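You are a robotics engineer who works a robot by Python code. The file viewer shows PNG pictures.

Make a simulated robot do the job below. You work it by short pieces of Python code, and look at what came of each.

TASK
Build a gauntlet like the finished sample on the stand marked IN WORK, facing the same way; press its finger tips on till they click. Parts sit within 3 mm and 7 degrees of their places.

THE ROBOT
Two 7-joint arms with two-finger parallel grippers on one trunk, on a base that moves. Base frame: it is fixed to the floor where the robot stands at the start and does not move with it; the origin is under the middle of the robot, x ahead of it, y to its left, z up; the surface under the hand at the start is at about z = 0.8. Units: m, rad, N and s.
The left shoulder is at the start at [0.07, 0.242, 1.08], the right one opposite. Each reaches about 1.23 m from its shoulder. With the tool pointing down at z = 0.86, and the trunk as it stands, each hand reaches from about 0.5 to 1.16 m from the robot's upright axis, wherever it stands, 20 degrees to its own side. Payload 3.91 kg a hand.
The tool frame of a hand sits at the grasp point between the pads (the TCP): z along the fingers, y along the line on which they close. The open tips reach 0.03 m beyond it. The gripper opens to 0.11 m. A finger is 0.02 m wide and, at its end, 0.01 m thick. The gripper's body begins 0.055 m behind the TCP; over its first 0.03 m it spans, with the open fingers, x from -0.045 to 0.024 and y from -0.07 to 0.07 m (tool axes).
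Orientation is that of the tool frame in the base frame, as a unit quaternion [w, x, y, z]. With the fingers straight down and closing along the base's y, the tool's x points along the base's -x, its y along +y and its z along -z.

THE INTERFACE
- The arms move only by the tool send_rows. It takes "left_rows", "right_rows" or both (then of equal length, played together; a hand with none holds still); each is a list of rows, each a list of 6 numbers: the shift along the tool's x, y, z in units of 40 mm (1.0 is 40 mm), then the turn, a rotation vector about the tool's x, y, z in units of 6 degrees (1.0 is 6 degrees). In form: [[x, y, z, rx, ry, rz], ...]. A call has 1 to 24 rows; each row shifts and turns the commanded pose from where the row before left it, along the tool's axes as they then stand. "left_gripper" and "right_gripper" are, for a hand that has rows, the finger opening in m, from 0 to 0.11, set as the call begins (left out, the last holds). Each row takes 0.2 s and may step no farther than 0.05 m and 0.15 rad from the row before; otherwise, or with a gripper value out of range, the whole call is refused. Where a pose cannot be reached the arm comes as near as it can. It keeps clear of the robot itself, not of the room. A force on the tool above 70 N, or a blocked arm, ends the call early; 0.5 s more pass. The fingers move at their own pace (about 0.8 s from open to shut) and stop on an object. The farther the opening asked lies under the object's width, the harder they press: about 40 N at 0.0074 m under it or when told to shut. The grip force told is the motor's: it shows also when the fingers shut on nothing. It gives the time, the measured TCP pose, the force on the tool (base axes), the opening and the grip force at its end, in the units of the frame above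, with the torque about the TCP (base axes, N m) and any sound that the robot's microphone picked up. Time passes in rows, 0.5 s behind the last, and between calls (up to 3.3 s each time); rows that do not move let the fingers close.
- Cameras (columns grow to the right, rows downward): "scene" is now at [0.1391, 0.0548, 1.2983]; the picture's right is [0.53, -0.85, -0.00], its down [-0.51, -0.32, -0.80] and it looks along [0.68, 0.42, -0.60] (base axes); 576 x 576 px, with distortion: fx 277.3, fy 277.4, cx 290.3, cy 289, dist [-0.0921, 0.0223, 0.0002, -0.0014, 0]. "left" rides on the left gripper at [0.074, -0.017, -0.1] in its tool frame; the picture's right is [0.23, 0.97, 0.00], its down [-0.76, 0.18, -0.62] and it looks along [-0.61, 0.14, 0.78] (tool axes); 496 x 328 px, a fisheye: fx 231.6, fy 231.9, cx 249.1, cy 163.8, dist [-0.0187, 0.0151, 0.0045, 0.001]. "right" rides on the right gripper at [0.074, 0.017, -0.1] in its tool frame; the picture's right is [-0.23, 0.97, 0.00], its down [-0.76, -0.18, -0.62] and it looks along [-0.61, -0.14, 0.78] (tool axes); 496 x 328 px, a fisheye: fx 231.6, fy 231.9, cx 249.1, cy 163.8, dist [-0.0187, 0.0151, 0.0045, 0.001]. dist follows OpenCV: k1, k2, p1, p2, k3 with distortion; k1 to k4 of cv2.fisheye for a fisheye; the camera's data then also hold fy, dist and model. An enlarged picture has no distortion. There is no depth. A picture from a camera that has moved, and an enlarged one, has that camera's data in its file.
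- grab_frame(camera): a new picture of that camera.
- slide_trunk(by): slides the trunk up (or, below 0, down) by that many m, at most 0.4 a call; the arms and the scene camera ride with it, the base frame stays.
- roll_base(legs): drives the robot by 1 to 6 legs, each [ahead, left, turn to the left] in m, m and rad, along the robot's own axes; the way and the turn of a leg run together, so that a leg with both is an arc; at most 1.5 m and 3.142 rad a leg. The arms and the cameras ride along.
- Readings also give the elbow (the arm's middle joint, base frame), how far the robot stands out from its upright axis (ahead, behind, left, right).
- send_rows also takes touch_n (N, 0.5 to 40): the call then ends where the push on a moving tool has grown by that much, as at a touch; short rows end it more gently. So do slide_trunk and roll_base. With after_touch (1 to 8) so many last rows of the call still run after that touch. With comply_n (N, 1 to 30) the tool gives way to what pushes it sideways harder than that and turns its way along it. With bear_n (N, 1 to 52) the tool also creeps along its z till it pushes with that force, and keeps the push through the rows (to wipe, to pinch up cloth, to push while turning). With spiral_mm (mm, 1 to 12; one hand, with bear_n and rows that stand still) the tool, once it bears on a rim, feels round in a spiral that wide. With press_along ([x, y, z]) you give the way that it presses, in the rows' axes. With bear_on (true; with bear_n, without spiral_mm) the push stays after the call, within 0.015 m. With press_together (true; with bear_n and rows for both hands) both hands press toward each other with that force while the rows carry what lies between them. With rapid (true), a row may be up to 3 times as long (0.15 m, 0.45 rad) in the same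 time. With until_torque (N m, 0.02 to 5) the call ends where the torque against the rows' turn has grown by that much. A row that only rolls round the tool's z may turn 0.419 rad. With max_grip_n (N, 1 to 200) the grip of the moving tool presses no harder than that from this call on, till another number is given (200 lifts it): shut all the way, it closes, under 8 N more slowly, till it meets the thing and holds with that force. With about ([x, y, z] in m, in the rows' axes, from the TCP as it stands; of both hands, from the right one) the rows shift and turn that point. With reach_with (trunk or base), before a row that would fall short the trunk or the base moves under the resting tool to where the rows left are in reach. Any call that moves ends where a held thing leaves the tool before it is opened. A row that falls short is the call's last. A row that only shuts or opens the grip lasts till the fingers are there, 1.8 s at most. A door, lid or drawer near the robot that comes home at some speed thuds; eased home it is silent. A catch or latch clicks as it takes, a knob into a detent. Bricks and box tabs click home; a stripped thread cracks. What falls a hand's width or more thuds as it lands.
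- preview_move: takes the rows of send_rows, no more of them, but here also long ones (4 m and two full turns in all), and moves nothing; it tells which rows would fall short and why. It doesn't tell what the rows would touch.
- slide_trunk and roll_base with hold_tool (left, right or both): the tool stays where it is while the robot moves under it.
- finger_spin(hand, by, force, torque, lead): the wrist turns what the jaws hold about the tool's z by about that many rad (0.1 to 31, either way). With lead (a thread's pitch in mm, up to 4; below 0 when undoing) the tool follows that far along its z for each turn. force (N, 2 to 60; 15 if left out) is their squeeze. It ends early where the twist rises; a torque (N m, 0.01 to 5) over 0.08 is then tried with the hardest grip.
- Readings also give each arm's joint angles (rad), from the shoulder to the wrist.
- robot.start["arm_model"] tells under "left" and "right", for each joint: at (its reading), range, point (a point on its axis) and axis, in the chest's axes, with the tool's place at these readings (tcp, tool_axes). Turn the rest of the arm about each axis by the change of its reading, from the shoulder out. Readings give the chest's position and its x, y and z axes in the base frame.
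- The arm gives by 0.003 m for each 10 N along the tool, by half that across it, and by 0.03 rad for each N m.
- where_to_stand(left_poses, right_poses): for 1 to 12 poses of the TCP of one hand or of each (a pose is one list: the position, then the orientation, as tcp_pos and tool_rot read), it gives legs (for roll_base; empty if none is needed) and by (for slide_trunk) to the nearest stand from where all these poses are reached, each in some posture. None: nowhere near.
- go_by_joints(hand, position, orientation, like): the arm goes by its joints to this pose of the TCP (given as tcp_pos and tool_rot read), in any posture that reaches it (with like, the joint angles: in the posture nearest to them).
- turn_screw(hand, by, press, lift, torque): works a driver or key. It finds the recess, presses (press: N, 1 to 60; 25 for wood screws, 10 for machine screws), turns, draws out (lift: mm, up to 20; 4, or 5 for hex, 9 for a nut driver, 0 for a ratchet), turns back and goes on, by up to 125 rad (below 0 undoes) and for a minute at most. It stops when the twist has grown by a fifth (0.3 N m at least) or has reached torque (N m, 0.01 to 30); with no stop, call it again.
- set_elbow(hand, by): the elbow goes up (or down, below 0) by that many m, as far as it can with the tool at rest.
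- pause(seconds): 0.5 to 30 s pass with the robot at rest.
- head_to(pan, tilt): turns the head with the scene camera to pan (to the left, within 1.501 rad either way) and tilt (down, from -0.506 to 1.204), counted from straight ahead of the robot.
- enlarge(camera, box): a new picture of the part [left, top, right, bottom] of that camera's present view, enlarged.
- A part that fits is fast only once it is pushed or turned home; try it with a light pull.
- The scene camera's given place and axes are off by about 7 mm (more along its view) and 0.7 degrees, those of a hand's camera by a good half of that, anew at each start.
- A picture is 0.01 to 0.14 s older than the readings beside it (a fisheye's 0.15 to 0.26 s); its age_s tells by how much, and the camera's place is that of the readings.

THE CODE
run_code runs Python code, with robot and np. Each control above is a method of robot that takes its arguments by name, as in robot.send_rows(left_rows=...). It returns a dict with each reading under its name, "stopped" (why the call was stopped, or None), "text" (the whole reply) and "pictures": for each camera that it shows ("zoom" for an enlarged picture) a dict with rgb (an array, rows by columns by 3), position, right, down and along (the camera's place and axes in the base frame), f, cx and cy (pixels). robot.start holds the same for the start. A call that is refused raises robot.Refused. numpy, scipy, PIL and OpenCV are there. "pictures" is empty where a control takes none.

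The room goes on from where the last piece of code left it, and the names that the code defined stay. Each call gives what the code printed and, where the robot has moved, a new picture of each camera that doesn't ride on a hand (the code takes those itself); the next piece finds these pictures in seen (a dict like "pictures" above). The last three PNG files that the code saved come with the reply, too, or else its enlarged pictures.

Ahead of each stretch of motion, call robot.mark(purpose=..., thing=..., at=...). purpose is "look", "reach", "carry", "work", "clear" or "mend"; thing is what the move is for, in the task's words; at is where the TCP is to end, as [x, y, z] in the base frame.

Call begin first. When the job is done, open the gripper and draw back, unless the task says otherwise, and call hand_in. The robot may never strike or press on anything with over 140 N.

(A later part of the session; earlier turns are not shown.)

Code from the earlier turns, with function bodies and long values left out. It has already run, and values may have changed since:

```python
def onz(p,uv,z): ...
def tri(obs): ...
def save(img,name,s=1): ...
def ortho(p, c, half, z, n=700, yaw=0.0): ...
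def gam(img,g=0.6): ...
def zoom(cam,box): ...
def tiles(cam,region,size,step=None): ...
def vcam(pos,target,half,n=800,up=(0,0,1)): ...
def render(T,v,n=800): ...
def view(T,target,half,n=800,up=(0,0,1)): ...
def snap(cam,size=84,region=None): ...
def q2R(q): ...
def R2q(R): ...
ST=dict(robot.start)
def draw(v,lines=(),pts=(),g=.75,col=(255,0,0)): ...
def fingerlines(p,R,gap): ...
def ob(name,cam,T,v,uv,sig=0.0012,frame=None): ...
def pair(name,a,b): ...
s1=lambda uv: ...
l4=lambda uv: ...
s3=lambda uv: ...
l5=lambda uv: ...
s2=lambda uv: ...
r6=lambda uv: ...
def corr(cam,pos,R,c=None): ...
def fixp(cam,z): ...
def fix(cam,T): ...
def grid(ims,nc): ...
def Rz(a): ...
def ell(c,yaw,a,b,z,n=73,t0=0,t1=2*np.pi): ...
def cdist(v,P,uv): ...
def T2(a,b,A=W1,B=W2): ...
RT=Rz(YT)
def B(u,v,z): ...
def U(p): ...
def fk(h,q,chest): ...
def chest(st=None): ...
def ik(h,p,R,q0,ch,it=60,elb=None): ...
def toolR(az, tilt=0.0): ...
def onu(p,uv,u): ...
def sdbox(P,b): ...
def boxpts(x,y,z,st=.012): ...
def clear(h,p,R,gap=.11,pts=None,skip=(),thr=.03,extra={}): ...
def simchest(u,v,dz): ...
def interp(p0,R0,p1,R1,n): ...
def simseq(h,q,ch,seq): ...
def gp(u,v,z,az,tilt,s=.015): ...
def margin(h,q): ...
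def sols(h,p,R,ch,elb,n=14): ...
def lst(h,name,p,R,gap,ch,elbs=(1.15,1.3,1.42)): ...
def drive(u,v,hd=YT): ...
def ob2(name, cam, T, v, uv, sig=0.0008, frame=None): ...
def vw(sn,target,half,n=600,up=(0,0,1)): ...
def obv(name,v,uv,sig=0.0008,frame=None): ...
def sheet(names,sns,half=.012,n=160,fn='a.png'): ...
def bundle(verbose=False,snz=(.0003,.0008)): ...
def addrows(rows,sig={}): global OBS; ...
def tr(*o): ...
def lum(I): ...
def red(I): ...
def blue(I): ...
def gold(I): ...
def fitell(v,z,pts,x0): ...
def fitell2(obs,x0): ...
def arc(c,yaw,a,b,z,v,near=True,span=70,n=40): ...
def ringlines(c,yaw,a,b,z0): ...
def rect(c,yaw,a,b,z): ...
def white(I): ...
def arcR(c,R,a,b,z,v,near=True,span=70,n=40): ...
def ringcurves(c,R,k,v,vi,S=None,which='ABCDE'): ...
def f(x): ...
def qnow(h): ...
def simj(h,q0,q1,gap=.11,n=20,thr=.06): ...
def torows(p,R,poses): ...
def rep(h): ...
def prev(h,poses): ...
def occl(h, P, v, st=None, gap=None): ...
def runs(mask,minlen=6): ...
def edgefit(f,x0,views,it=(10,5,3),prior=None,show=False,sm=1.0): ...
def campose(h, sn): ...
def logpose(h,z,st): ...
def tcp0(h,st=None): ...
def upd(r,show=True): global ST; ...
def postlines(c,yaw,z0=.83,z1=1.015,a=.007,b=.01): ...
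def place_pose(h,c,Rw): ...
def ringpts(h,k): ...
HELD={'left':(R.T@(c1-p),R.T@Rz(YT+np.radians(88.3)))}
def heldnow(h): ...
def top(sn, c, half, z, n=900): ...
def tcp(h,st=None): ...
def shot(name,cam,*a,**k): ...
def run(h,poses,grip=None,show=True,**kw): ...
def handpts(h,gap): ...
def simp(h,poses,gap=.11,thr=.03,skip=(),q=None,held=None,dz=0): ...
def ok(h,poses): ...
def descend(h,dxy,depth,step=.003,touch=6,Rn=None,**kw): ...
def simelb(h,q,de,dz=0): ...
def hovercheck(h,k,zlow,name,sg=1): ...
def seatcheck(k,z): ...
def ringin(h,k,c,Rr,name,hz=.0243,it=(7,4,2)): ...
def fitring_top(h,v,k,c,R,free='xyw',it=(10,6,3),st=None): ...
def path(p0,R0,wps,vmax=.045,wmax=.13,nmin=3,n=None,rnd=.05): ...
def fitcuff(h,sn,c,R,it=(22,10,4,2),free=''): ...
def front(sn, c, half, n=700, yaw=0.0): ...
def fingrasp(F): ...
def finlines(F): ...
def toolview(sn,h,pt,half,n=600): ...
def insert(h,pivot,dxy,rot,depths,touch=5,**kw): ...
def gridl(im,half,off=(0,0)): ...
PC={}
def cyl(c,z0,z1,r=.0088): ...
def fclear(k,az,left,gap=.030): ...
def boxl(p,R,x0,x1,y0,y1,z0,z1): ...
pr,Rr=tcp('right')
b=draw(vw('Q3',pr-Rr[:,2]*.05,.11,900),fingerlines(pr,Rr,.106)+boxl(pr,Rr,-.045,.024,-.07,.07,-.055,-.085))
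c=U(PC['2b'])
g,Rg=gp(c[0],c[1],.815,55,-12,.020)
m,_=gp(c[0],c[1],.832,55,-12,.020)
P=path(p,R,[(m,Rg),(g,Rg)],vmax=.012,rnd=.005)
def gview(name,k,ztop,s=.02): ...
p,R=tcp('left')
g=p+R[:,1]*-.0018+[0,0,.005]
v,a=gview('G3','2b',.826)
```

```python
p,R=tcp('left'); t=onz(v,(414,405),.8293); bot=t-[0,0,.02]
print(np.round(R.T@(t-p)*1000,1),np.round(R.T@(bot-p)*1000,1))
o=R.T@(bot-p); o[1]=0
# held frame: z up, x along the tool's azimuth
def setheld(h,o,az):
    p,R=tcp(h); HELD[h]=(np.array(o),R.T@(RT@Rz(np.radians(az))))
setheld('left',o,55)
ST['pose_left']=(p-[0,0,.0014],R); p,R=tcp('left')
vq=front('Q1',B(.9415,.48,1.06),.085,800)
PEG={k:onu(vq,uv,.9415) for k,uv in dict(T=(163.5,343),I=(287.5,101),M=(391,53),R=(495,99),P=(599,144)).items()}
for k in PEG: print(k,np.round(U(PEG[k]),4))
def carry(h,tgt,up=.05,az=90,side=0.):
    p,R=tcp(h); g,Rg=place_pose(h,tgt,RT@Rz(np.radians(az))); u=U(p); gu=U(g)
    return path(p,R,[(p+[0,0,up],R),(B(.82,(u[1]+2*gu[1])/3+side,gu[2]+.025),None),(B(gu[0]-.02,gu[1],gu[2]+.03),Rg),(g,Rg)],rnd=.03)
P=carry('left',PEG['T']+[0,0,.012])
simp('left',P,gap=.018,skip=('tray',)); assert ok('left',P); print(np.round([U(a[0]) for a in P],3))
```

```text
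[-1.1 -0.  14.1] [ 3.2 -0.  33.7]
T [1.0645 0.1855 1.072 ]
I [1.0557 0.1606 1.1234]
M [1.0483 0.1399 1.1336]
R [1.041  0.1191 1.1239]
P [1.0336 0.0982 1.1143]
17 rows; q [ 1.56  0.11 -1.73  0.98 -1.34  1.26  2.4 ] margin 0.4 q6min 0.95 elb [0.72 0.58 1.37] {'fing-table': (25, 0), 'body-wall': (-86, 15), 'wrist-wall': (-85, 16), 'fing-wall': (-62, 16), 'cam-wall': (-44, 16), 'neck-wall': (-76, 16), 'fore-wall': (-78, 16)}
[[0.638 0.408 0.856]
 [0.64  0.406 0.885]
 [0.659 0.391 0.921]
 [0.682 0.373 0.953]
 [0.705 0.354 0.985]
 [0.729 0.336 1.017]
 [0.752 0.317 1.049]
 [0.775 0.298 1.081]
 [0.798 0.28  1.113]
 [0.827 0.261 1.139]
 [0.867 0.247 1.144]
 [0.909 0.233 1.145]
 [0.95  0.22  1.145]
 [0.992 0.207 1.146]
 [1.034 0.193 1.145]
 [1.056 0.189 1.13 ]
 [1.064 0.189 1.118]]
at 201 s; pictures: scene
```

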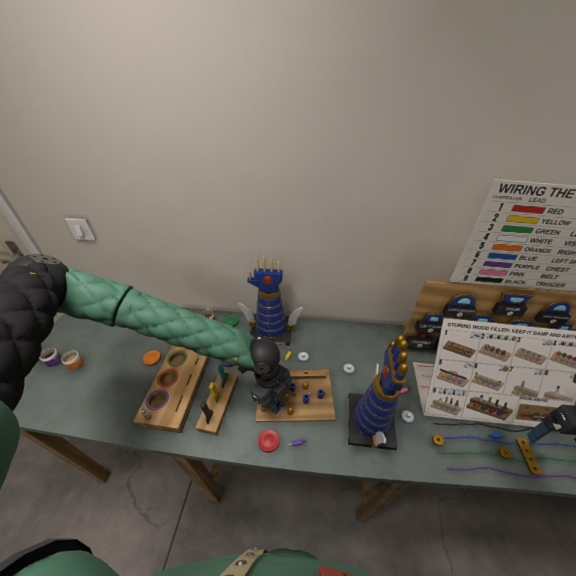

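```python
PEG={k:B(*p_) for k,p_ in PEG.items()}
for k in PEG: print(k,np.round(U(PEG[k]),4))
assert abs(U(PEG['T'])[0]-.9415)<1e-3 and abs(U(PEG['T'])[1]-.530)<2e-3
P=carry('left',PEG['T']+[0,0,.014])
simp('left',P,gap=.018,skip=('tray',)); assert ok('left',P); print(np.round([U(a[0]) for a in P],3))
```

```text
T [0.9415 0.5301 1.072 ]
I [0.9415 0.5038 1.1234]
M [0.9415 0.4818 1.1336]
R [0.9415 0.4597 1.1239]
P [0.9415 0.4376 1.1143]
14 rows; q [ 1.65  0.77 -1.84  1.62 -1.36  1.2   2.36] margin 0.42 q6min 0.95 elb [0.59 0.91 1.41] {'fing-table': (24, 0), 'fing-pegs': (8, 11), 'fing-palm': (16, 13), 'fing-thumb': (16, 13), 'body-wall': (28, 13)}
[[0.638 0.408 0.856]
 [0.64  0.409 0.884]
 [0.659 0.418 0.92 ]
 [0.683 0.429 0.954]
 [0.706 0.44  0.987]
 [0.73  0.451 1.02 ]
 [0.754 0.462 1.053]
 [0.778 0.473 1.087]
 [0.802 0.484 1.12 ]
 [0.834 0.498 1.144]
 [0.873 0.514 1.147]
 [0.912 0.53  1.147]
 [0.934 0.534 1.131]
 [0.942 0.534 1.12 ]]
at 201 s; pictures: scene
```

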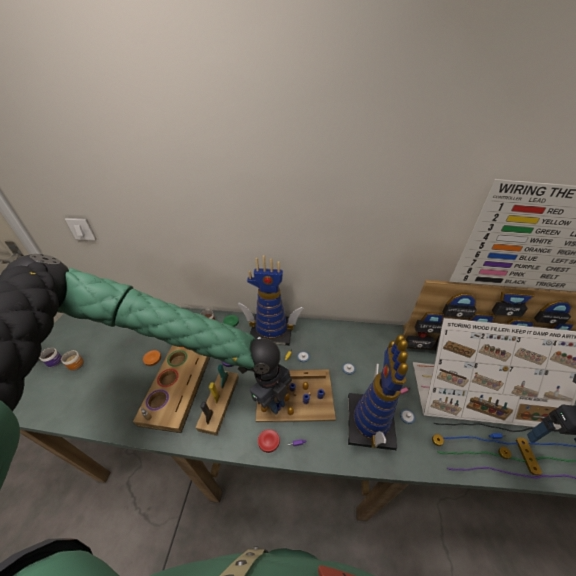

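```python
def carry(h,tgt,up=.05,az=90,side=0.,hi=.03):
    p,R=tcp(h); g,Rg=place_pose(h,tgt,RT@Rz(np.radians(az))); u=U(p); gu=U(g)
    return path(p,R,[(p+[0,0,up],R),(B(.82,(u[1]+3*gu[1])/4+2*side,gu[2]+hi-.005),None),(B(gu[0]-.015,gu[1]+side,gu[2]+hi),Rg),(g,Rg)],rnd=.03)
P=carry('left',PEG['T']+[0,0,.014],side=.012)
simp('left',P,gap=.018,skip=('tray',)); assert ok('left',P)
robot.mark(purpose='carry',thing='thumb finger tube',at=list(map(float,P[-1][0])))
r=run('left',P)
def pview(name,k,hgt=.02):
    p,R=tcp('left'); c,Rw=heldnow('left'); t=PEG[k]
    shot(name,'left',[t,c+[0,0,hgt]]); shot(name+'s','scene',[t+[0,0,.01]])
    L=[c+np.array([[r_*np.cos(a),r_*np.sin(a),z] for a in np.linspace(0,2*np.pi,33)])@Rw.T for r_,z in((.0088,0),(.0088,hgt),(.0055,hgt))]
    L+=cyl(t,t[2]-.0025,t[2]-.02,.00375)+cyl(t,t[2],t[2],.002)
    va=top(name,t+B(0,-.01,0),.035,t[2],900); vb=front(name+'s',t+[0,0,.01],.04,900)
    save(np.hstack([draw(va,L),draw(vb,L+fingerlines(p,R,ST['left_finger_gap']))]),'a.png'); print('held-peg mm',np.round(U(c-t)*1000,1),'axis',np.round(U(Rw[:,2]),3))
    return va,vb
va,vb=pview('H1','T')
```

```text
14 rows; q [ 1.66  0.77 -1.85  1.62 -1.36  1.19  2.35] margin 0.42 q6min 0.95 elb [0.59 0.91 1.41] {'fing-table': (24, 0), 'fing-pegs': (10, 13), 'fing-palm': (16, 13), 'fing-thumb': (16, 13), 'body-wall': (28, 13)}
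t 204.0 stopped: None | []
left U [0.9413 0.5341 1.1197] F [ 0.9 -0.5 -0.3] T [ 0.01  0.01 -0.01] gap 0.0179 21.9 q [ 1.66  0.78 -1.83  1.64 -1.38  1.2   2.38] elb [0.58 0.92 1.41]
   err mm [-0.2 -0.   0.1] mrad [-1.5 -0.1 -1.5] dev [[-0.3, 0.2, 0.8], [0.1, -0.2, -0.6], [0.2, 0.0, -0.1]]
held-peg mm [-0.2 -0.1 14.1] axis [-0.     0.002  1.   ]
at 204 s; pictures: scene, a.png
```

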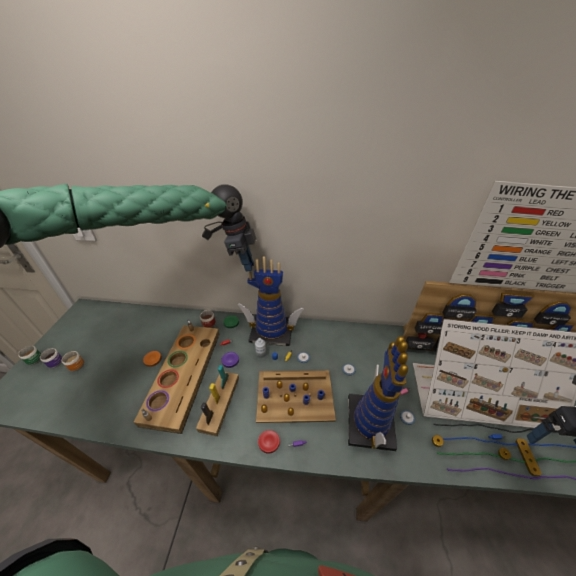

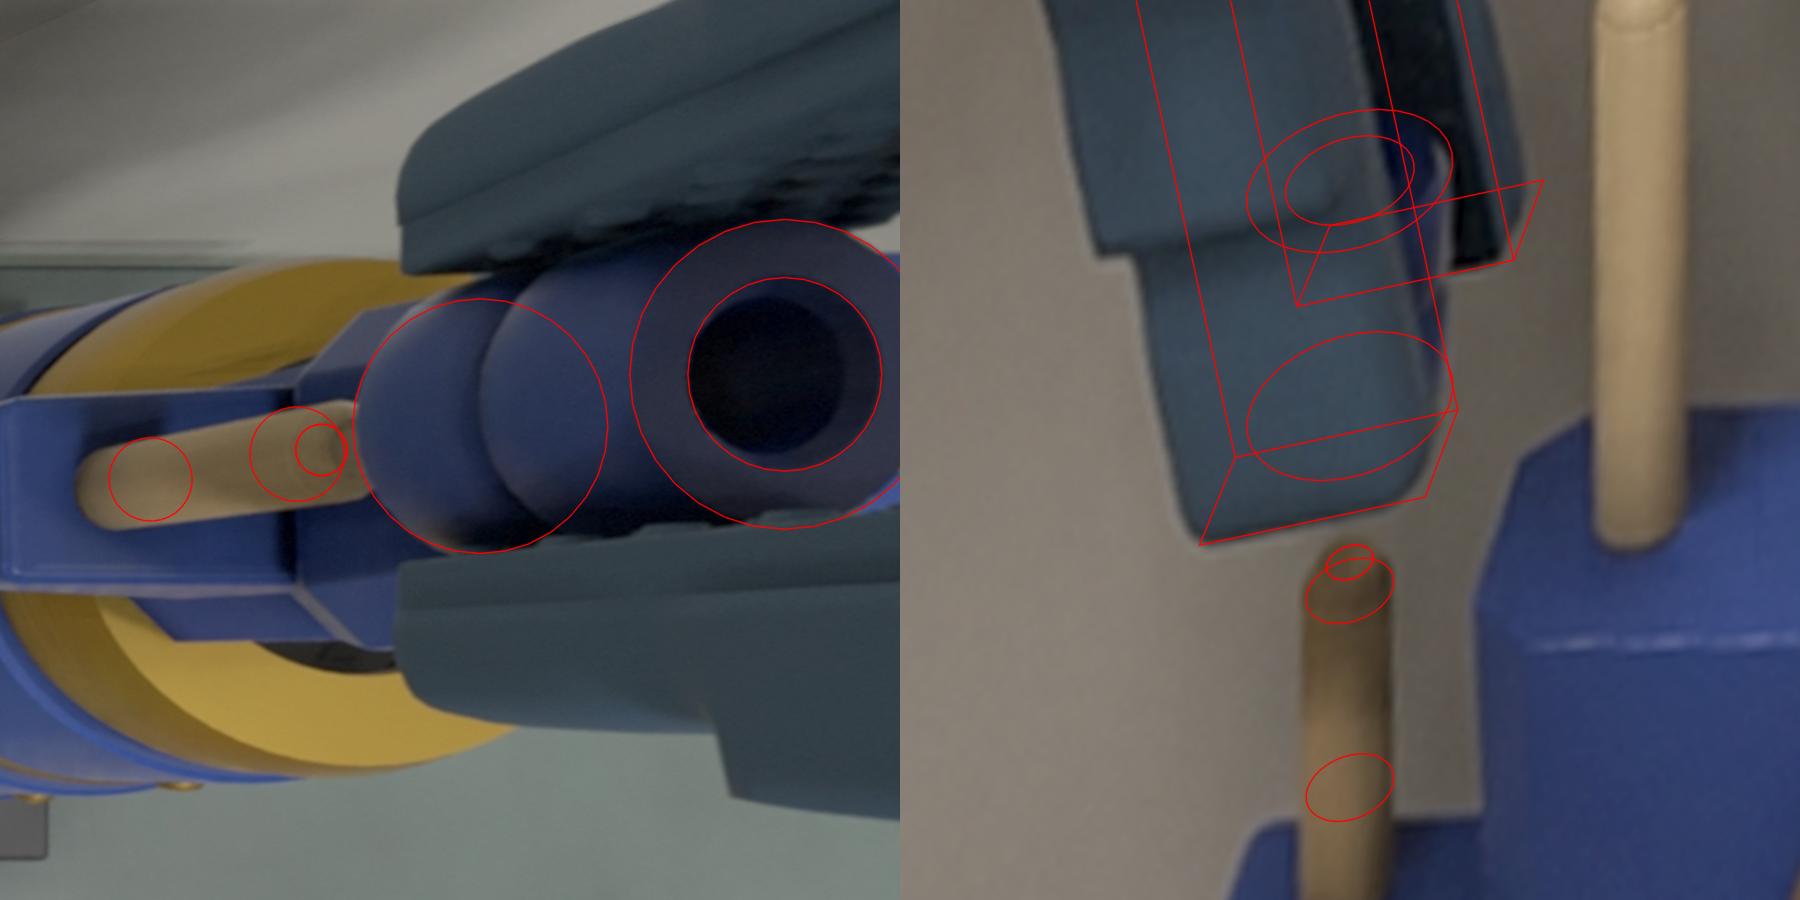

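```python
c,Rw=heldnow('left')
robot.mark(purpose='carry',thing='thumb finger tube',at=list(map(float,tcp('left')[0]-[0,0,.042])))
r=insert('left',c,(0,-.0008),(0,0,0),[.004,.009,.013,.017,.021,.026,.031,.036,.040,.043],touch=6)
c,Rw=heldnow('left'); print(U(c))
va,vb=pview('H2','T')
```

```text
t 206.4 stopped: None | []
left U [0.9413 0.534  1.0769] F [ 0.4 -0.4  1.8] T [-0.01  0.04 -0.03] gap 0.0179 22.1 q [ 1.6   0.77 -1.84  1.63 -1.41  1.16  2.37] elb [0.58 0.92 1.39]
   err mm [-0.   0.7  0.2] mrad [-0.7 -0.  -0.5] dev [[0.6, 1.0, 0.7], [-0.6, 0.4, -0.4], [0.0, -0.7, -0.2]]
[0.9413 0.5299 1.0433]
held-peg mm [ -0.2  -0.2 -28.7] axis [-0.     0.002  1.   ]
at 206 s; pictures: scene, a.png
```

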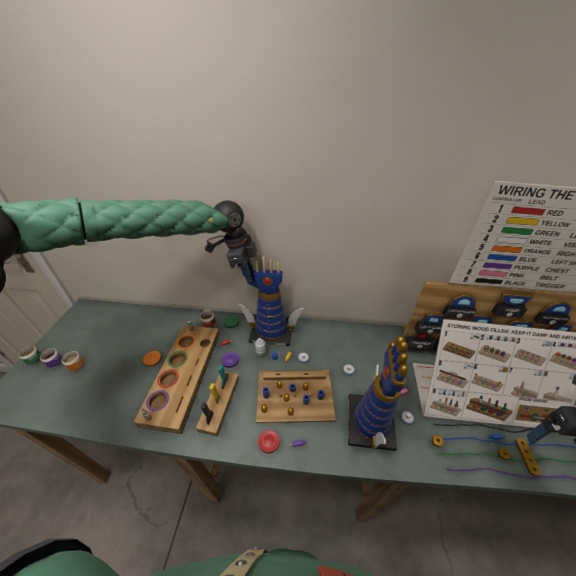

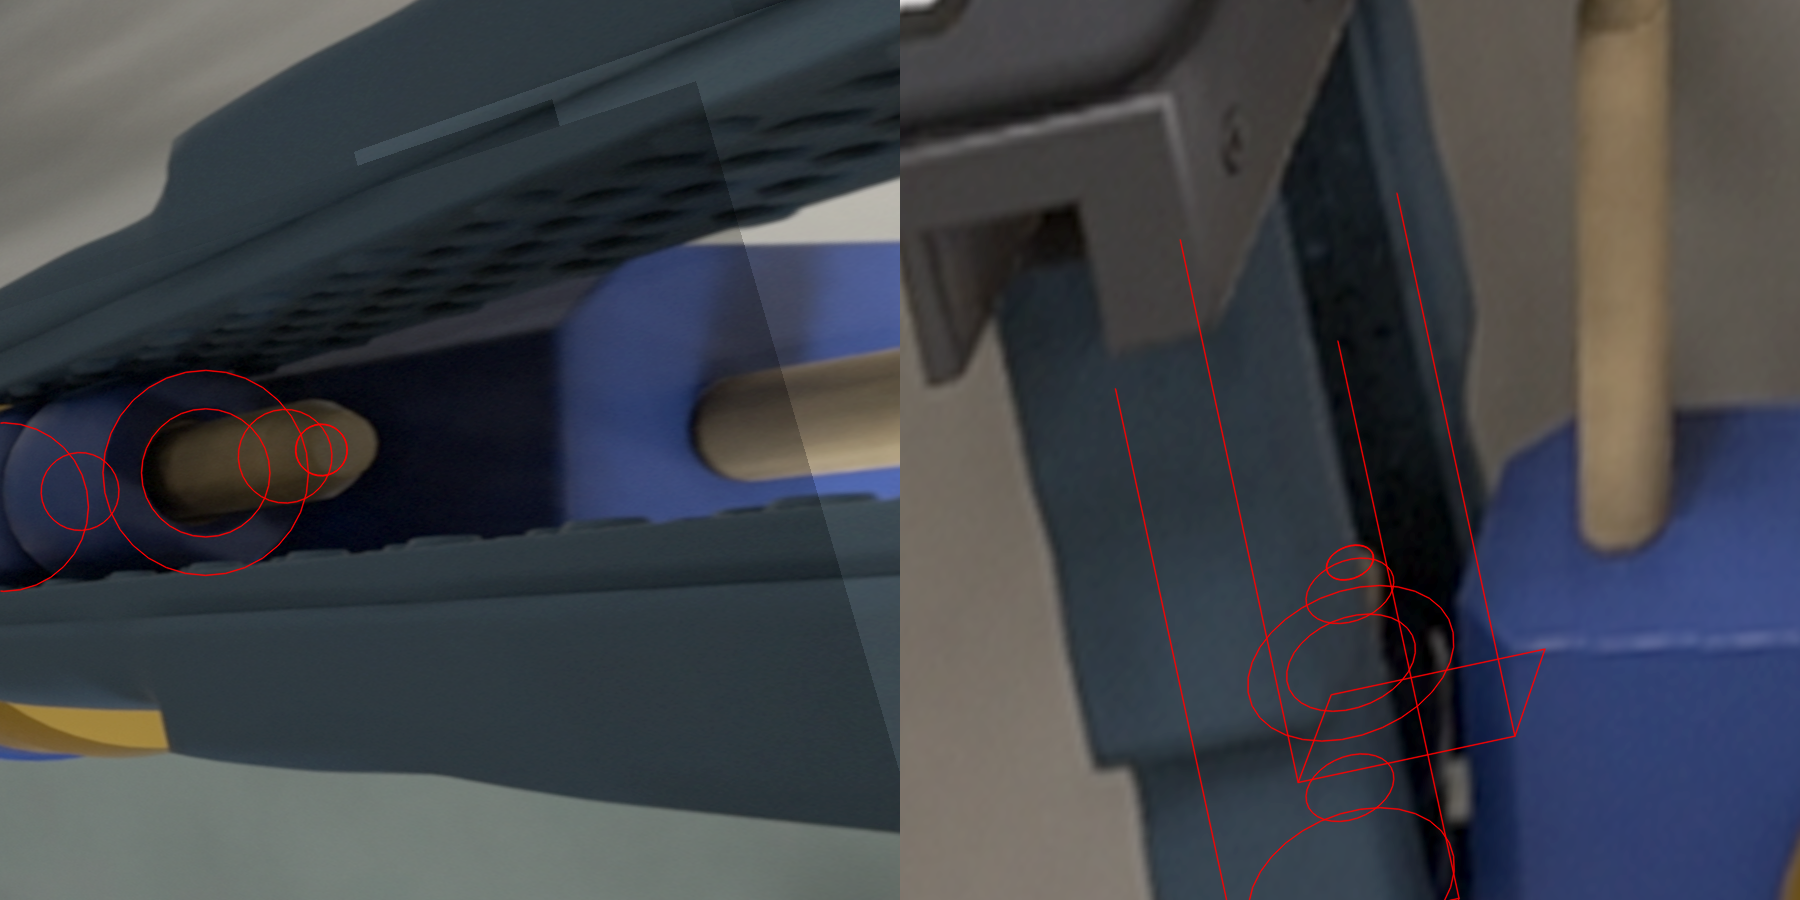

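```python
def letgo(thing,gap=.030,up=.045):
    p,R=tcp('left'); robot.mark(purpose='clear',thing=thing,at=list(map(float,p+[0,0,up])))
    r=run('left',[(p,R)],grip=gap); HELD['left']=None; return r
def tohover(k,az,tilt,up,ztip,side=0.):
    p,R=tcp('left'); u=U(p); c=U(PC[k]); g,Rg=gp(c[0],c[1],ztip,az,tilt,.024)
    return path(p,R,[(p+B(0,side,up),R),(B(.80,(u[1]+c[1])/2+side,u[2]+up-.03),None),(g+[0,0,.06],Rg),(g,Rg)],rnd=.025)
letgo('thumb finger tube')
P=tohover('t4',55,-12,.06,.856,side=.004)
simp('left',P,gap=.03,skip=('tray',)); assert ok('left',P); print(np.round([U(a[0]) for a in P[:6]],3))
robot.mark(purpose='reach',thing='thumb finger tip',at=list(map(float,P[-1][0])))
r=run('left',P)
def tiplines(c,z0,Rw=np.eye(3)):
    c=np.array([c[0],c[1],z0]); return [c+np.array([[r_*np.cos(a),r_*np.sin(a),z] for a in np.linspace(0,2*np.pi,33)])@Rw.T for r_,z in((.0085,0),(.0085,.014),(.006,.0225),(.001,.026))]
def tview(name,k,z0=.8075):
    p,R=tcp('left'); c=np.array([PC[k][0],PC[k][1],z0]); shot(name,'left',[c+[0,0,.012]])
    v=top(name,c+R[:,0]*-.007,.032,z0,800); return v,draw(v,tiplines(c,z0)+fingerlines(p,R,ST['left_finger_gap']))
v,a=tview('G4','t4')
shot('Q4','scene',[B(.9425,.4708,1.03),B(.9425,.4708,1.1),B(.9425,.52,1.06)])
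save(np.hstack([a,draw(front('Q4',B(.9415,.48,1.06),.085,800),pts=list(PEG.values()))]),'a.png')
```

```text
t 207.0 stopped: None | []
left U [0.9414 0.5348 1.0764] F [-0.4  0.3  0. ] T [-0.01 -0.01 -0.01] gap 0.0302 0.0 q [ 1.6   0.77 -1.84  1.63 -1.41  1.16  2.37] elb [0.58 0.92 1.39]
   err mm [ 0.1  0.8 -0.4] mrad [ 0.4  0.6 -0.1] dev [[-0.0, 1.3, -0.3], [0.3, 0.3, -0.5], [-0.1, -0.8, 0.4]]
14 rows; q [ 1.38  0.78 -2.05  2.1  -1.87  0.97  2.34] margin 0.35 q6min 0.97 elb [0.57 0.92 1.3 ] {'fing-palm': (3, 0), 'fing-thumb': (2, 0), 'fing-pegs': (4, 2), 'body-wall': (28, 0), 'body-pegs': (19, 0)}
[[0.941 0.536 1.09 ]
 [0.941 0.537 1.118]
 [0.909 0.529 1.13 ]
 [0.87  0.516 1.121]
 [0.832 0.504 1.113]
 [0.795 0.493 1.099]]
t 210.2 stopped: None | []
left U [0.6328 0.4482 0.8784] F [ 0.3 -0.3 -0.1] T [ 0.02 -0.01 -0.03] gap 0.0302 0.1 q [ 1.39  0.77 -2.06  2.11 -1.88  0.97  2.37] elb [0.57 0.92 1.29]
   err mm [ 1.4 -1.  -1.1] mrad [ 1.6 -1.   6.1] dev [[0.5, -0.1, -0.2], [0.9, -0.9, -0.9], [-1.4, 1.0, 1.1]]
at 210 s; pictures: scene, a.png
```

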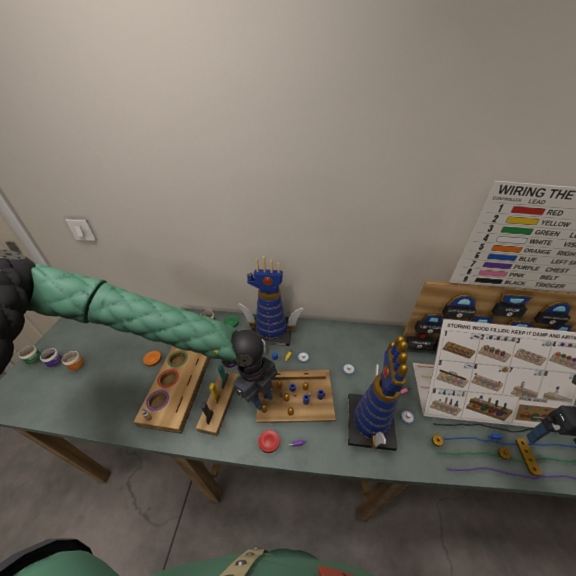

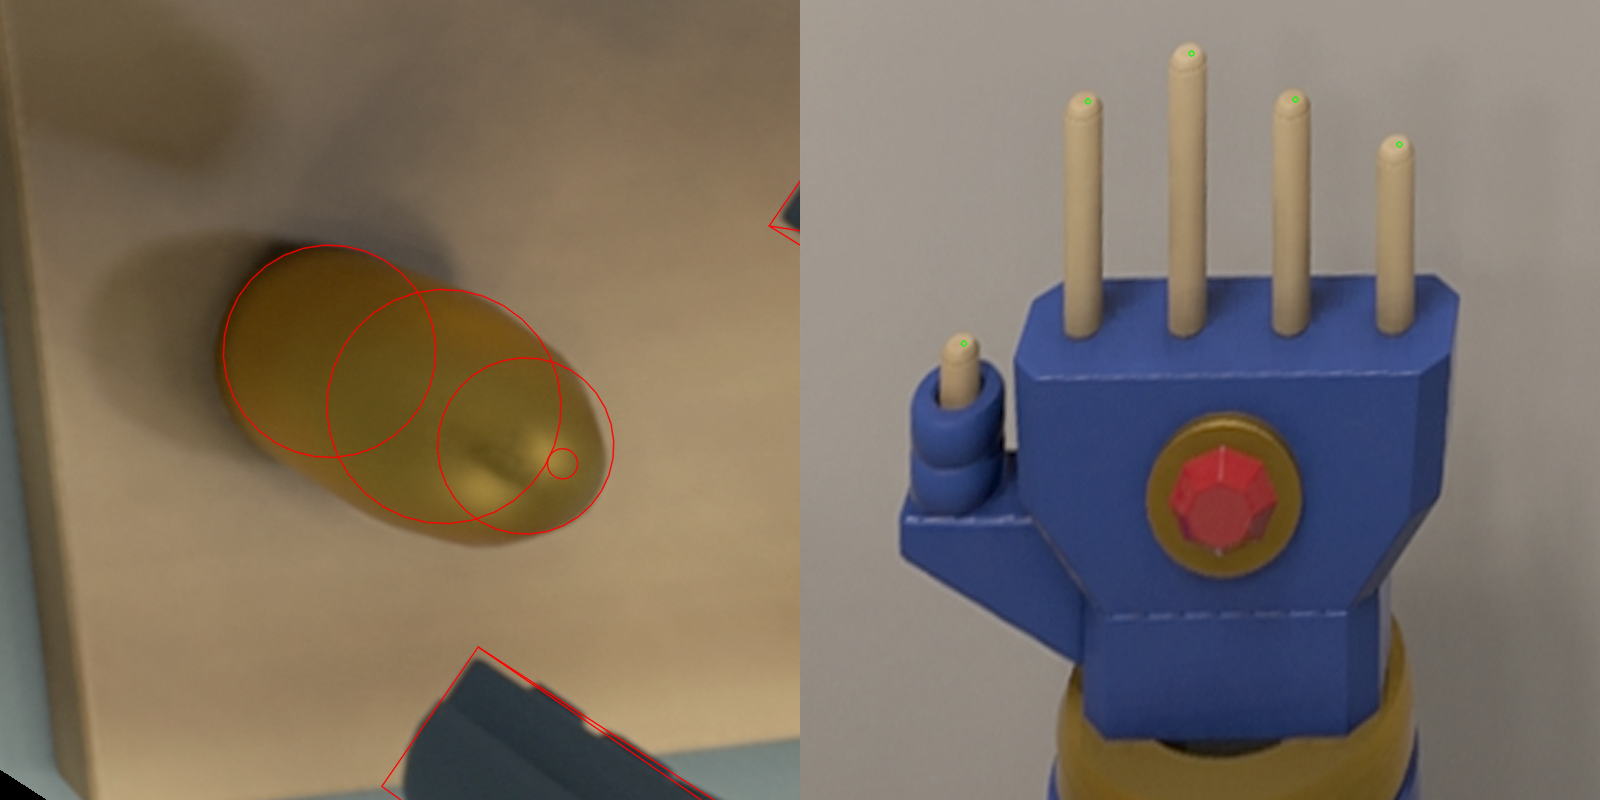

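```python
PC['t4']=PC['t4']+B(-.0006,.0005,0)
def down(k,az,tilt,ztcp,gap=None,s=.0255,touch=None):
    p,R=tcp('left'); c=U(PC[k]); Rg=toolR(az,tilt); g,_=gp(c[0],c[1],ztcp+s*Rg[2,2],az,tilt,s)
    P=path(p,R,[(g+[0,0,min(.024,(p[2]-g[2])*.65)],Rg),(g,Rg)],vmax=.012,rnd=.005)
    return run('left',P,grip=gap)
r=down('t4',55,-12,.8425)
v,a=tview('G5','t4'); save(a,'a.png')
p,R=tcp('left'); print('tip in tool',np.round(R.T@(np.array([*PC['t4'][:2],.8075])-p)*1000,1))
```

```text
t 211.9 stopped: None | []
left U [0.6304 0.4499 0.8433] F [0.8 0.1 0.9] T [-0.02  0.01 -0.03] gap 0.0302 0.2 q [ 1.35  0.76 -2.08  2.07 -1.92  0.93  2.35] elb [0.57 0.92 1.28]
   err mm [-0.6 -0.   0.8] mrad [-2.6 -0.6 -0.8] dev [[-1.1, 0.6, 1.0], [-0.2, -0.6, 0.7], [0.6, 0.0, -0.8]]
tip in tool [ 2.7  0.4 36.1]
at 212 s; pictures: scene, a.png
```

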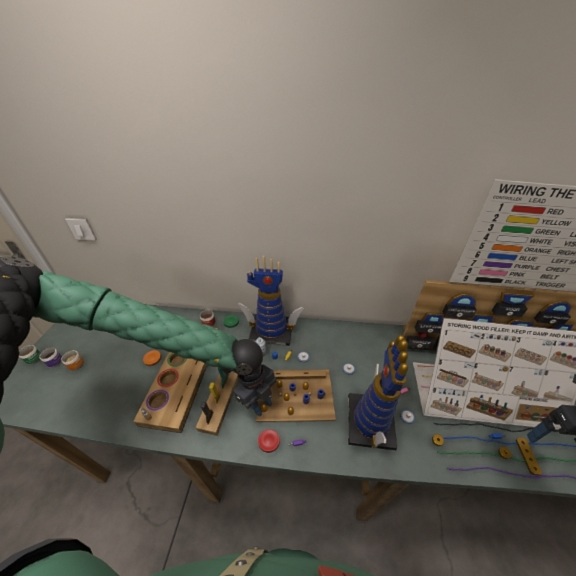

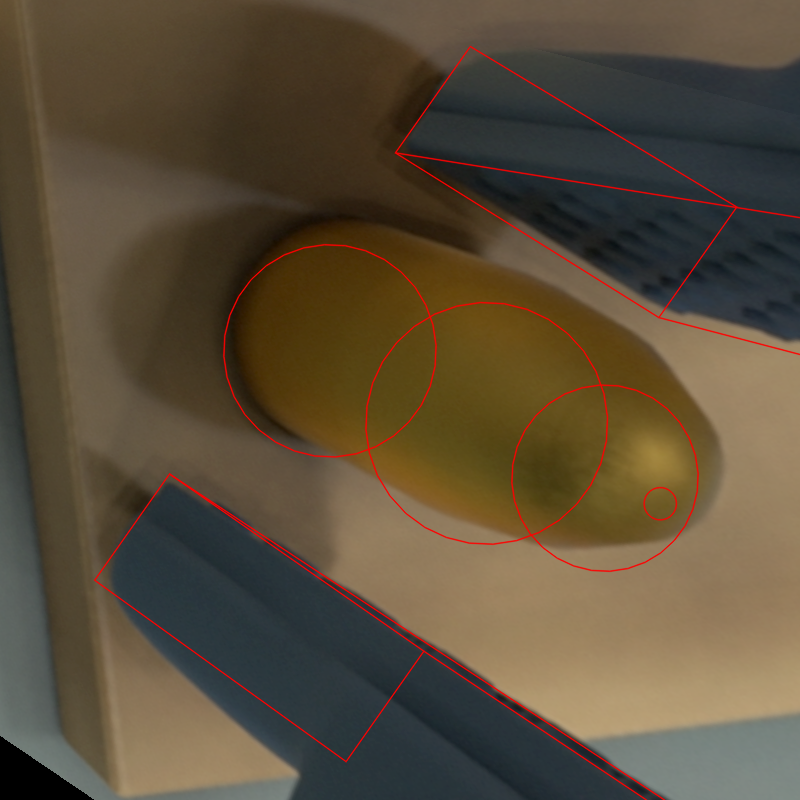

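```python
def close(dy=0,dx=0,dz=0,n=45):
    p,R=tcp('left'); g=p+R[:,1]*dy+R[:,0]*dx+[0,0,dz]
    return run('left',[(g,R)]*5,grip=0,max_grip_n=n)
r=close(dy=.0022,dz=-.001)
PC['t4']=PC['t4']+B(.0016,-.0012,0)
v,a=tview('G6','t4'); save(a,'a.png')
p,R=tcp('left'); print('tip in tool',np.round(R.T@(np.array([*PC['t4'][:2],.8075])-p)*1000,1))
```

```text
t 212.9 stopped: None | []
left U [0.6321 0.4486 0.8424] F [-0.1 -0.1 -0.3] T [ 0.01 -0.03  0.  ] gap 0.0167 40.0 q [ 1.35  0.76 -2.08  2.07 -1.91  0.93  2.35] elb [0.57 0.92 1.28]
   err mm [-0.1 -0.   0.1] mrad [-1.2  1.2 -0.4] dev [[-0.8, 0.6, 1.1], [0.6, -0.6, -0.9], [0.1, 0.0, -0.1]]
tip in tool [ 2.6  0.3 35.2]
at 213 s; pictures: scene, a.png
```

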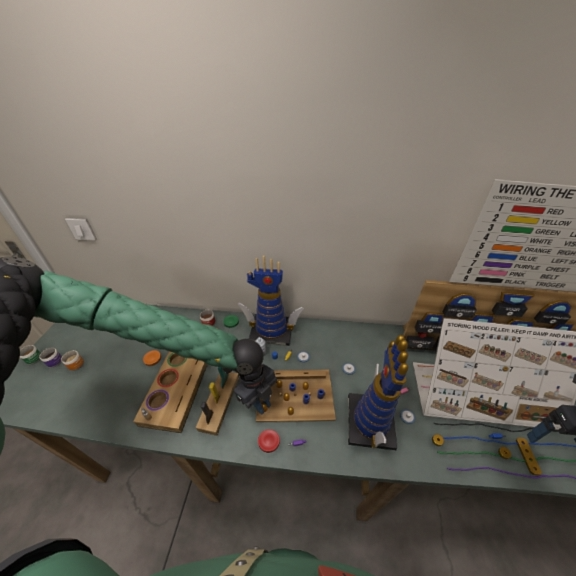

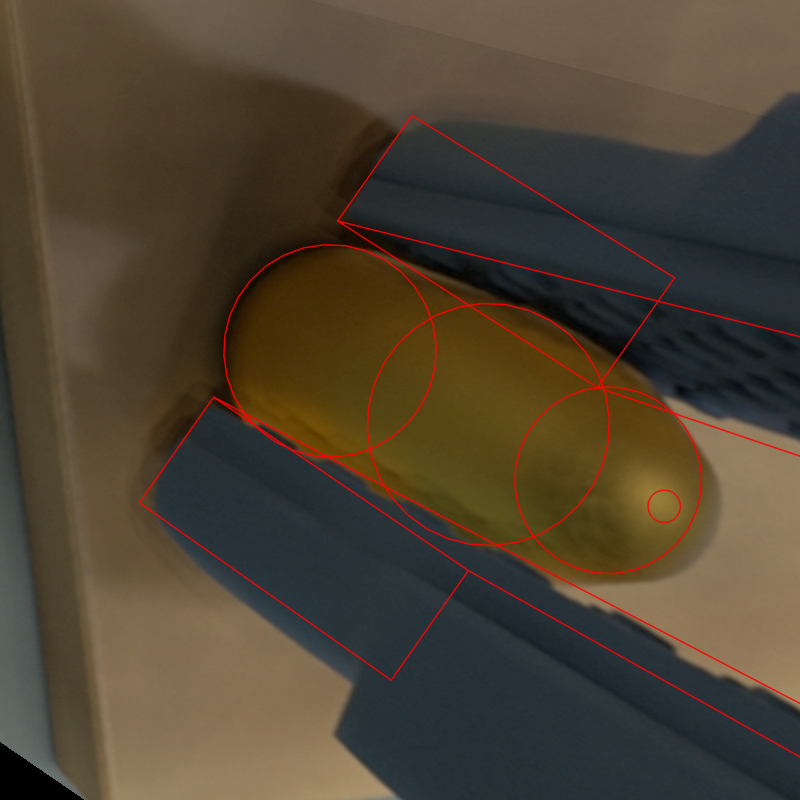

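```python
setheld('left',(.0025,0,.0350),55)
P=carry('left',PEG['T']+[0,0,.012],side=.012)
simp('left',P,gap=.018,skip=('tray',)); assert ok('left',P)
robot.mark(purpose='carry',thing='thumb finger tip',at=list(map(float,P[-1][0])))
r=run('left',P)
def pview(name,k,hgt=.02,tip=False,dz=0.):
    p,R=tcp('left'); c,Rw=heldnow('left'); t=PEG[k]
    shot(name,'left',[t,c+[0,0,hgt]]); shot(name+'s','scene',[t+[0,0,.01]])
    L=tiplines(c,c[2],Rw) if tip else [c+np.array([[r_*np.cos(a),r_*np.sin(a),z] for a in np.linspace(0,2*np.pi,33)])@Rw.T for r_,z in((.0088,0),(.0088,hgt),(.0055,hgt))]
    pl=lambda t:cyl(t,t[2]-.0025,t[2]-.02,.00375)+cyl(t,t[2],t[2],.002)+(cyl(t,t[2]-.009,t[2]-.009,.0088) if tip else [])
    va=top(name,t+B(0,-.005,0),.035,t[2],900); vb=front(name+'s',t+[0,0,.005],.04,900)
    save(np.hstack([draw(va,L+pl(t+[0,0,dz])),draw(vb,L+pl(t)+fingerlines(p,R,ST['left_finger_gap']))]),'a.png'); print('held-peg mm',np.round(U(c-t)*1000,1),'axis',np.round(U(Rw[:,2]),3))
    return va,vb
va,vb=pview('H3','T',tip=True,dz=.002)
```

```text
14 rows; q [ 1.66  0.77 -1.86  1.62 -1.36  1.19  2.35] margin 0.4 q6min 0.94 elb [0.58 0.91 1.42] {'fing-table': (25, 0), 'cam-knives': (16, 0), 'fing-pegs': (11, 13), 'fing-palm': (16, 13), 'fing-thumb': (15, 13), 'body-wall': (29, 13)}
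t 216.1 stopped: None | []
left U [0.9424 0.5345 1.1183] F [-0.7  0.   0.5] T [0.01 0.02 0.  ] gap 0.0167 40.1 q [ 1.66  0.78 -1.84  1.64 -1.38  1.2   2.38] elb [0.58 0.92 1.41]
   err mm [ 0.9 -0.6 -0.4] mrad [ 0.3 -2.2 -2.8] dev [[0.2, -0.2, -0.3], [0.7, -0.4, -0.1], [-0.9, 0.6, 0.4]]
held-peg mm [ 1.  -0.6 11.6] axis [-0.002 -0.     1.   ]
at 216 s; pictures: scene, a.png
```

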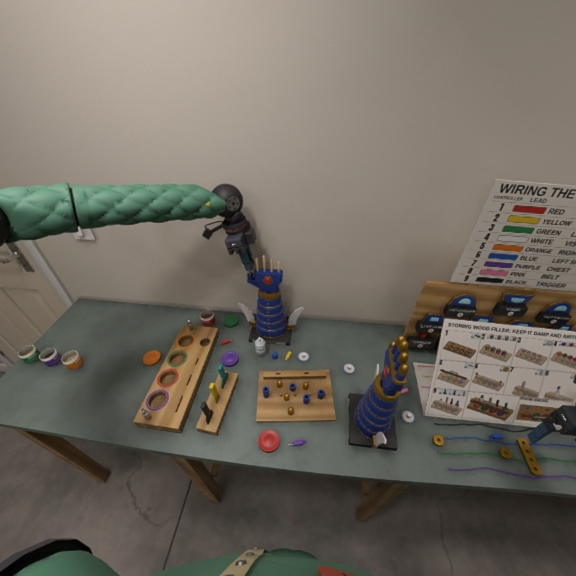

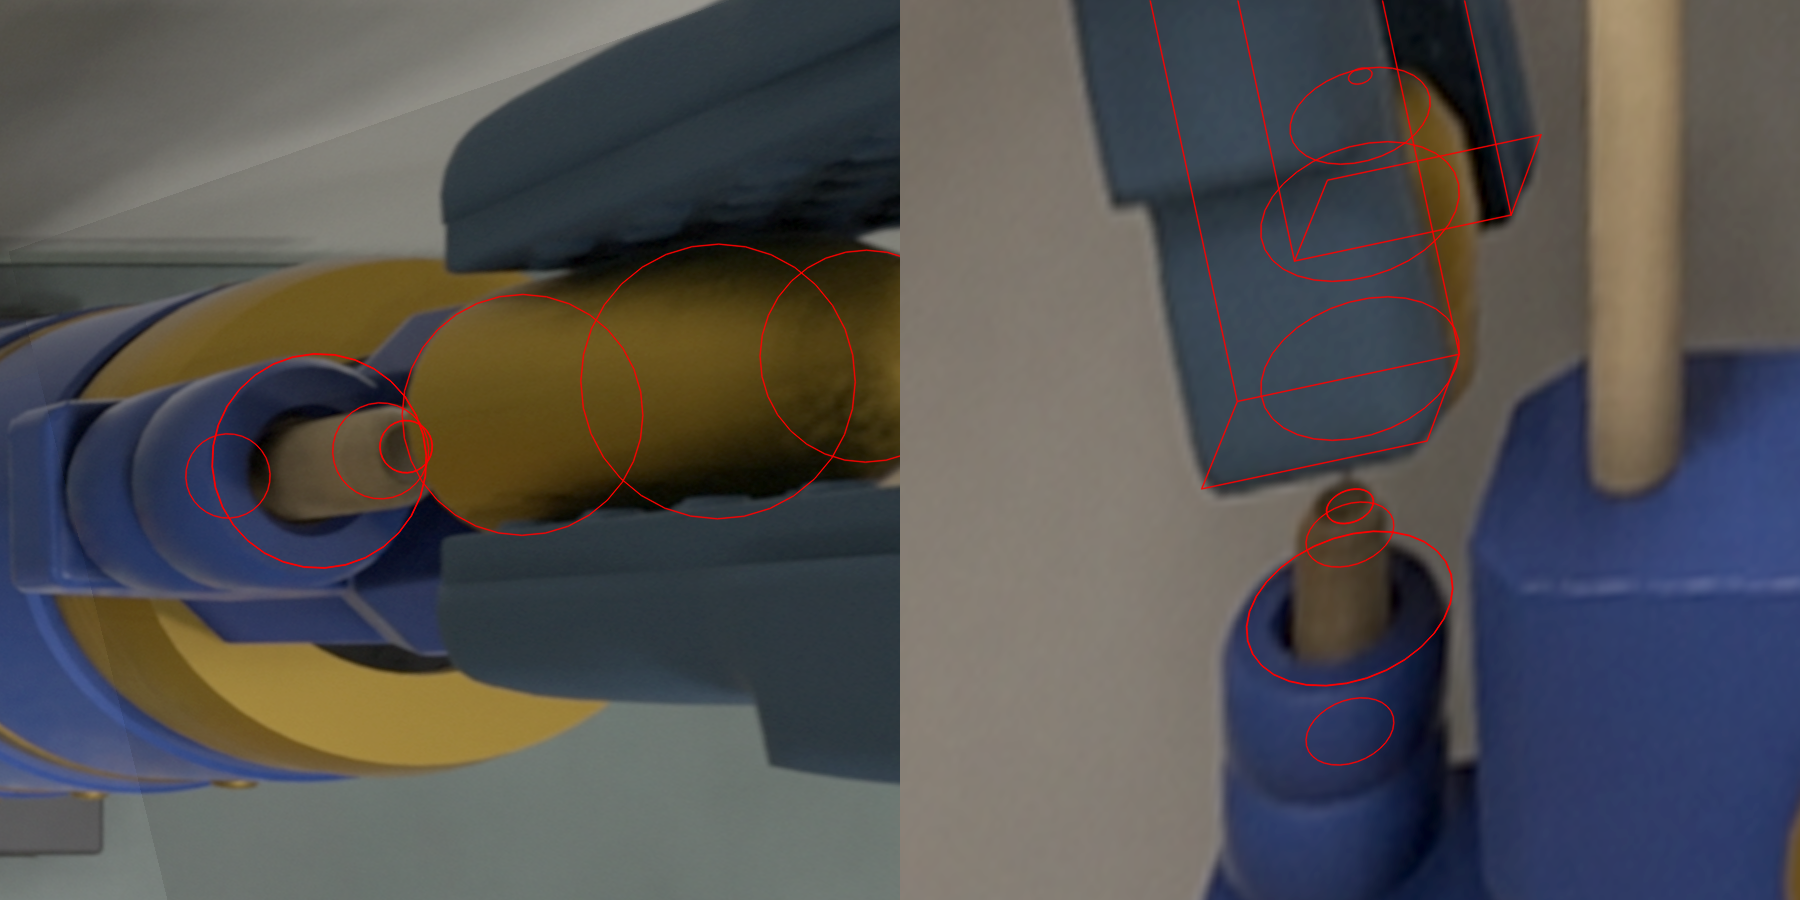

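```python
c,Rw=heldnow('left')
robot.mark(purpose='carry',thing='thumb finger tip',at=list(map(float,tcp('left')[0]-[0,0,.02])))
r=insert('left',c,(-.0015,.0021),(0,0,0),[.003,.007,.010,.013,.016,.019,.021],touch=6)
c,Rw=heldnow('left'); print(U(c))
va,vb=pview('H4','T',tip=True,dz=.002)
```

```text
t 218.2 stopped: stopped in row 7 (left hand): the force on the tool changed by as much as was asked; the commanded pose now lies on the row's line, as far along as the tool got | ["stopped in row 7 (left hand): the force on the tool changed by as much as was asked; the commanded pose now lies on the row's line, as far along as the tool got"]
left U [0.9403 0.5356 1.1029] F [-0.1 -0.4  0.2] T [-0.02  0.01  0.01] gap 0.0167 39.9 q [ 1.65  0.78 -1.85  1.65 -1.39  1.17  2.37] elb [0.58 0.92 1.41]
   err mm [-0.6 -0.9  5.5] mrad [ 0.6 -0.8 -1.6] dev [[-0.2, 0.6, -0.1], [0.2, -0.6, 0.1]]
[0.9404 0.5307 1.0681]
held-peg mm [-1.1  0.6 -3.9] axis [-0.003 -0.001  1.   ]
at 218 s; pictures: scene, a.png
```

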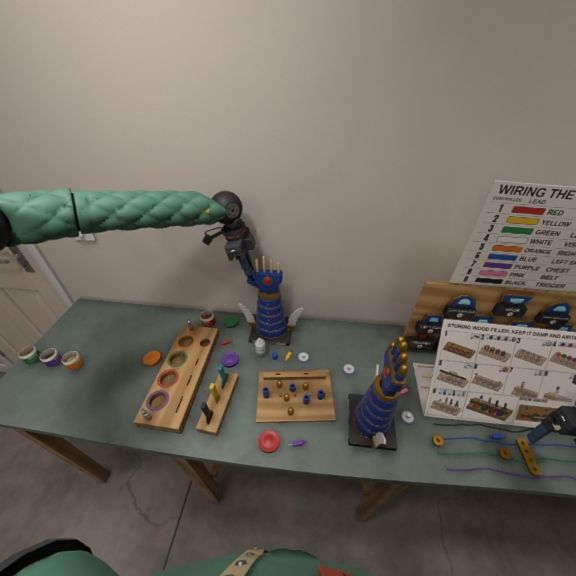

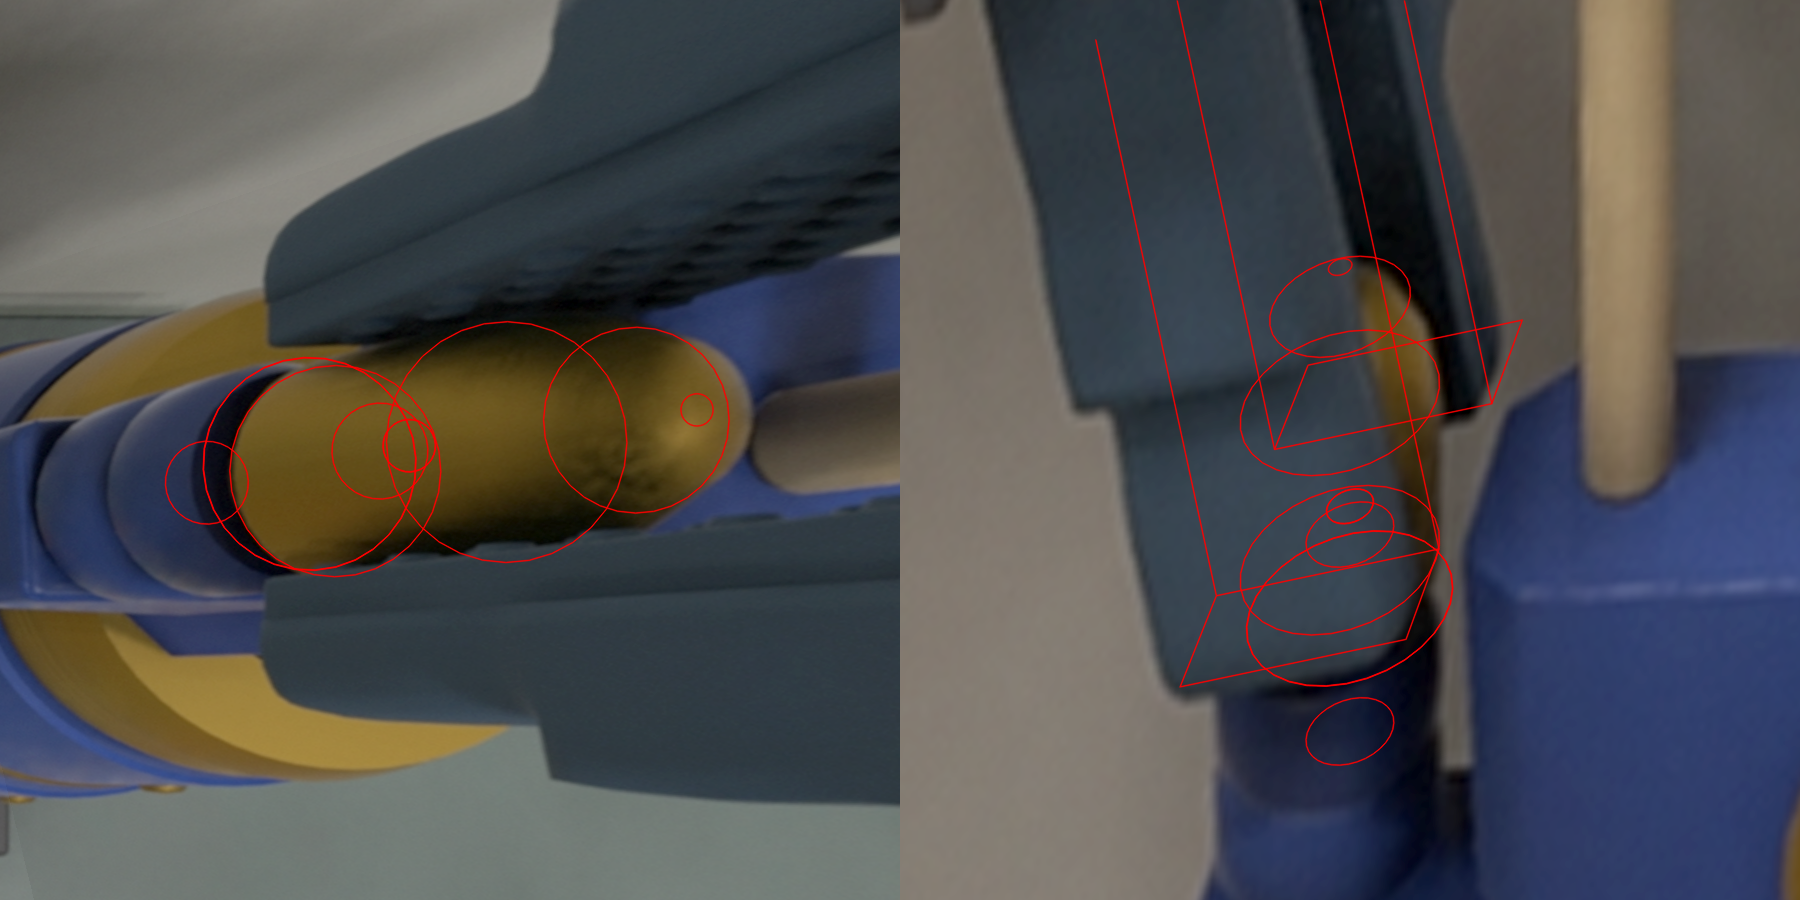

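```python
c,Rw=heldnow('left')
robot.mark(purpose='work',thing='thumb finger tip',at=list(map(float,tcp('left')[0]-[0,0,.004])))
r=insert('left',c,(0,0),(0,0,0),np.arange(1,8)*.002,touch=28)
print(r['text'])
c,Rw=heldnow('left'); print(U(c))
va,vb=pview('H5','T',tip=True,dz=.002)
```

```text
t 220.0 stopped: None | ['heard: snap']
left U [0.9403 0.538  1.0966] F [-0.6  5.6 17.8] T [-0.01  0.04 -0.01] gap 0.0167 39.6 q [ 1.64  0.78 -1.85  1.64 -1.39  1.17  2.37] elb [0.58 0.92 1.4 ]
   err mm [0.  2.3 7.8] mrad [-2.2 -2.5  1.4] dev [[-0.3, 0.6, 0.4], [0.3, -0.6, -0.4]]
clock: 220.0
left_tcp_pos: [0.7073, 0.8205, 1.0962]
left_tool_rot: [0.09, 0.576, 0.811, -0.059]
left_ft_force: [-2.4, 5.1, 17.8]
left_ft_torque: [-0.02, 0.04, -0.01]
left_finger_gap: 0.0167
left_gripper_force: 39.6
left_joint angles: [1.635, 0.775, -1.852, 1.635, -1.393, 1.166, 2.368]
left_elbow: [0.2441, 1.0617, 1.4033]
right_tcp_pos: [0.6218, -0.091, 0.9439]
right_tool_rot: [-0.002, 0.987, 0.159, -0.002]
right_ft_force: [0.2, 0.1, 0.1]
right_ft_torque: [-0.03, -0.02, -0.02]
right_finger_gap: 0.1062
right_gripper_force: 0.1
right_joint angles: [1.489, 1.693, -2.032, 2.093, -1.85, 1.096, 0.487]
right_elbow: [0.286, -0.3848, 1.374]
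left joints allow a turn about the tool's z of: [5.236, -0.873]
trunk travel left (down, up): [-0.832, 0.108]
robot x, y, heading: [-0.0116, 0.3383, 0.339]
stands out: [0.902, 0.27, 0.686, 0.867]
chest position: [-0.0022, 0.3394, 1.3861]
chest axes: [[0.942, 0.3355, -0.0054], [-0.3355, 0.942, 0.0019], [0.0057, 0.0, 1.0]]
head pan, tilt: [0.098, 0.7]
heard: snap
[0.9405 0.533  1.0619]
held-peg mm [ -1.    2.8 -10.1] axis [-0.006  0.001  1.   ]
at 220 s; pictures: scene, a.png
```

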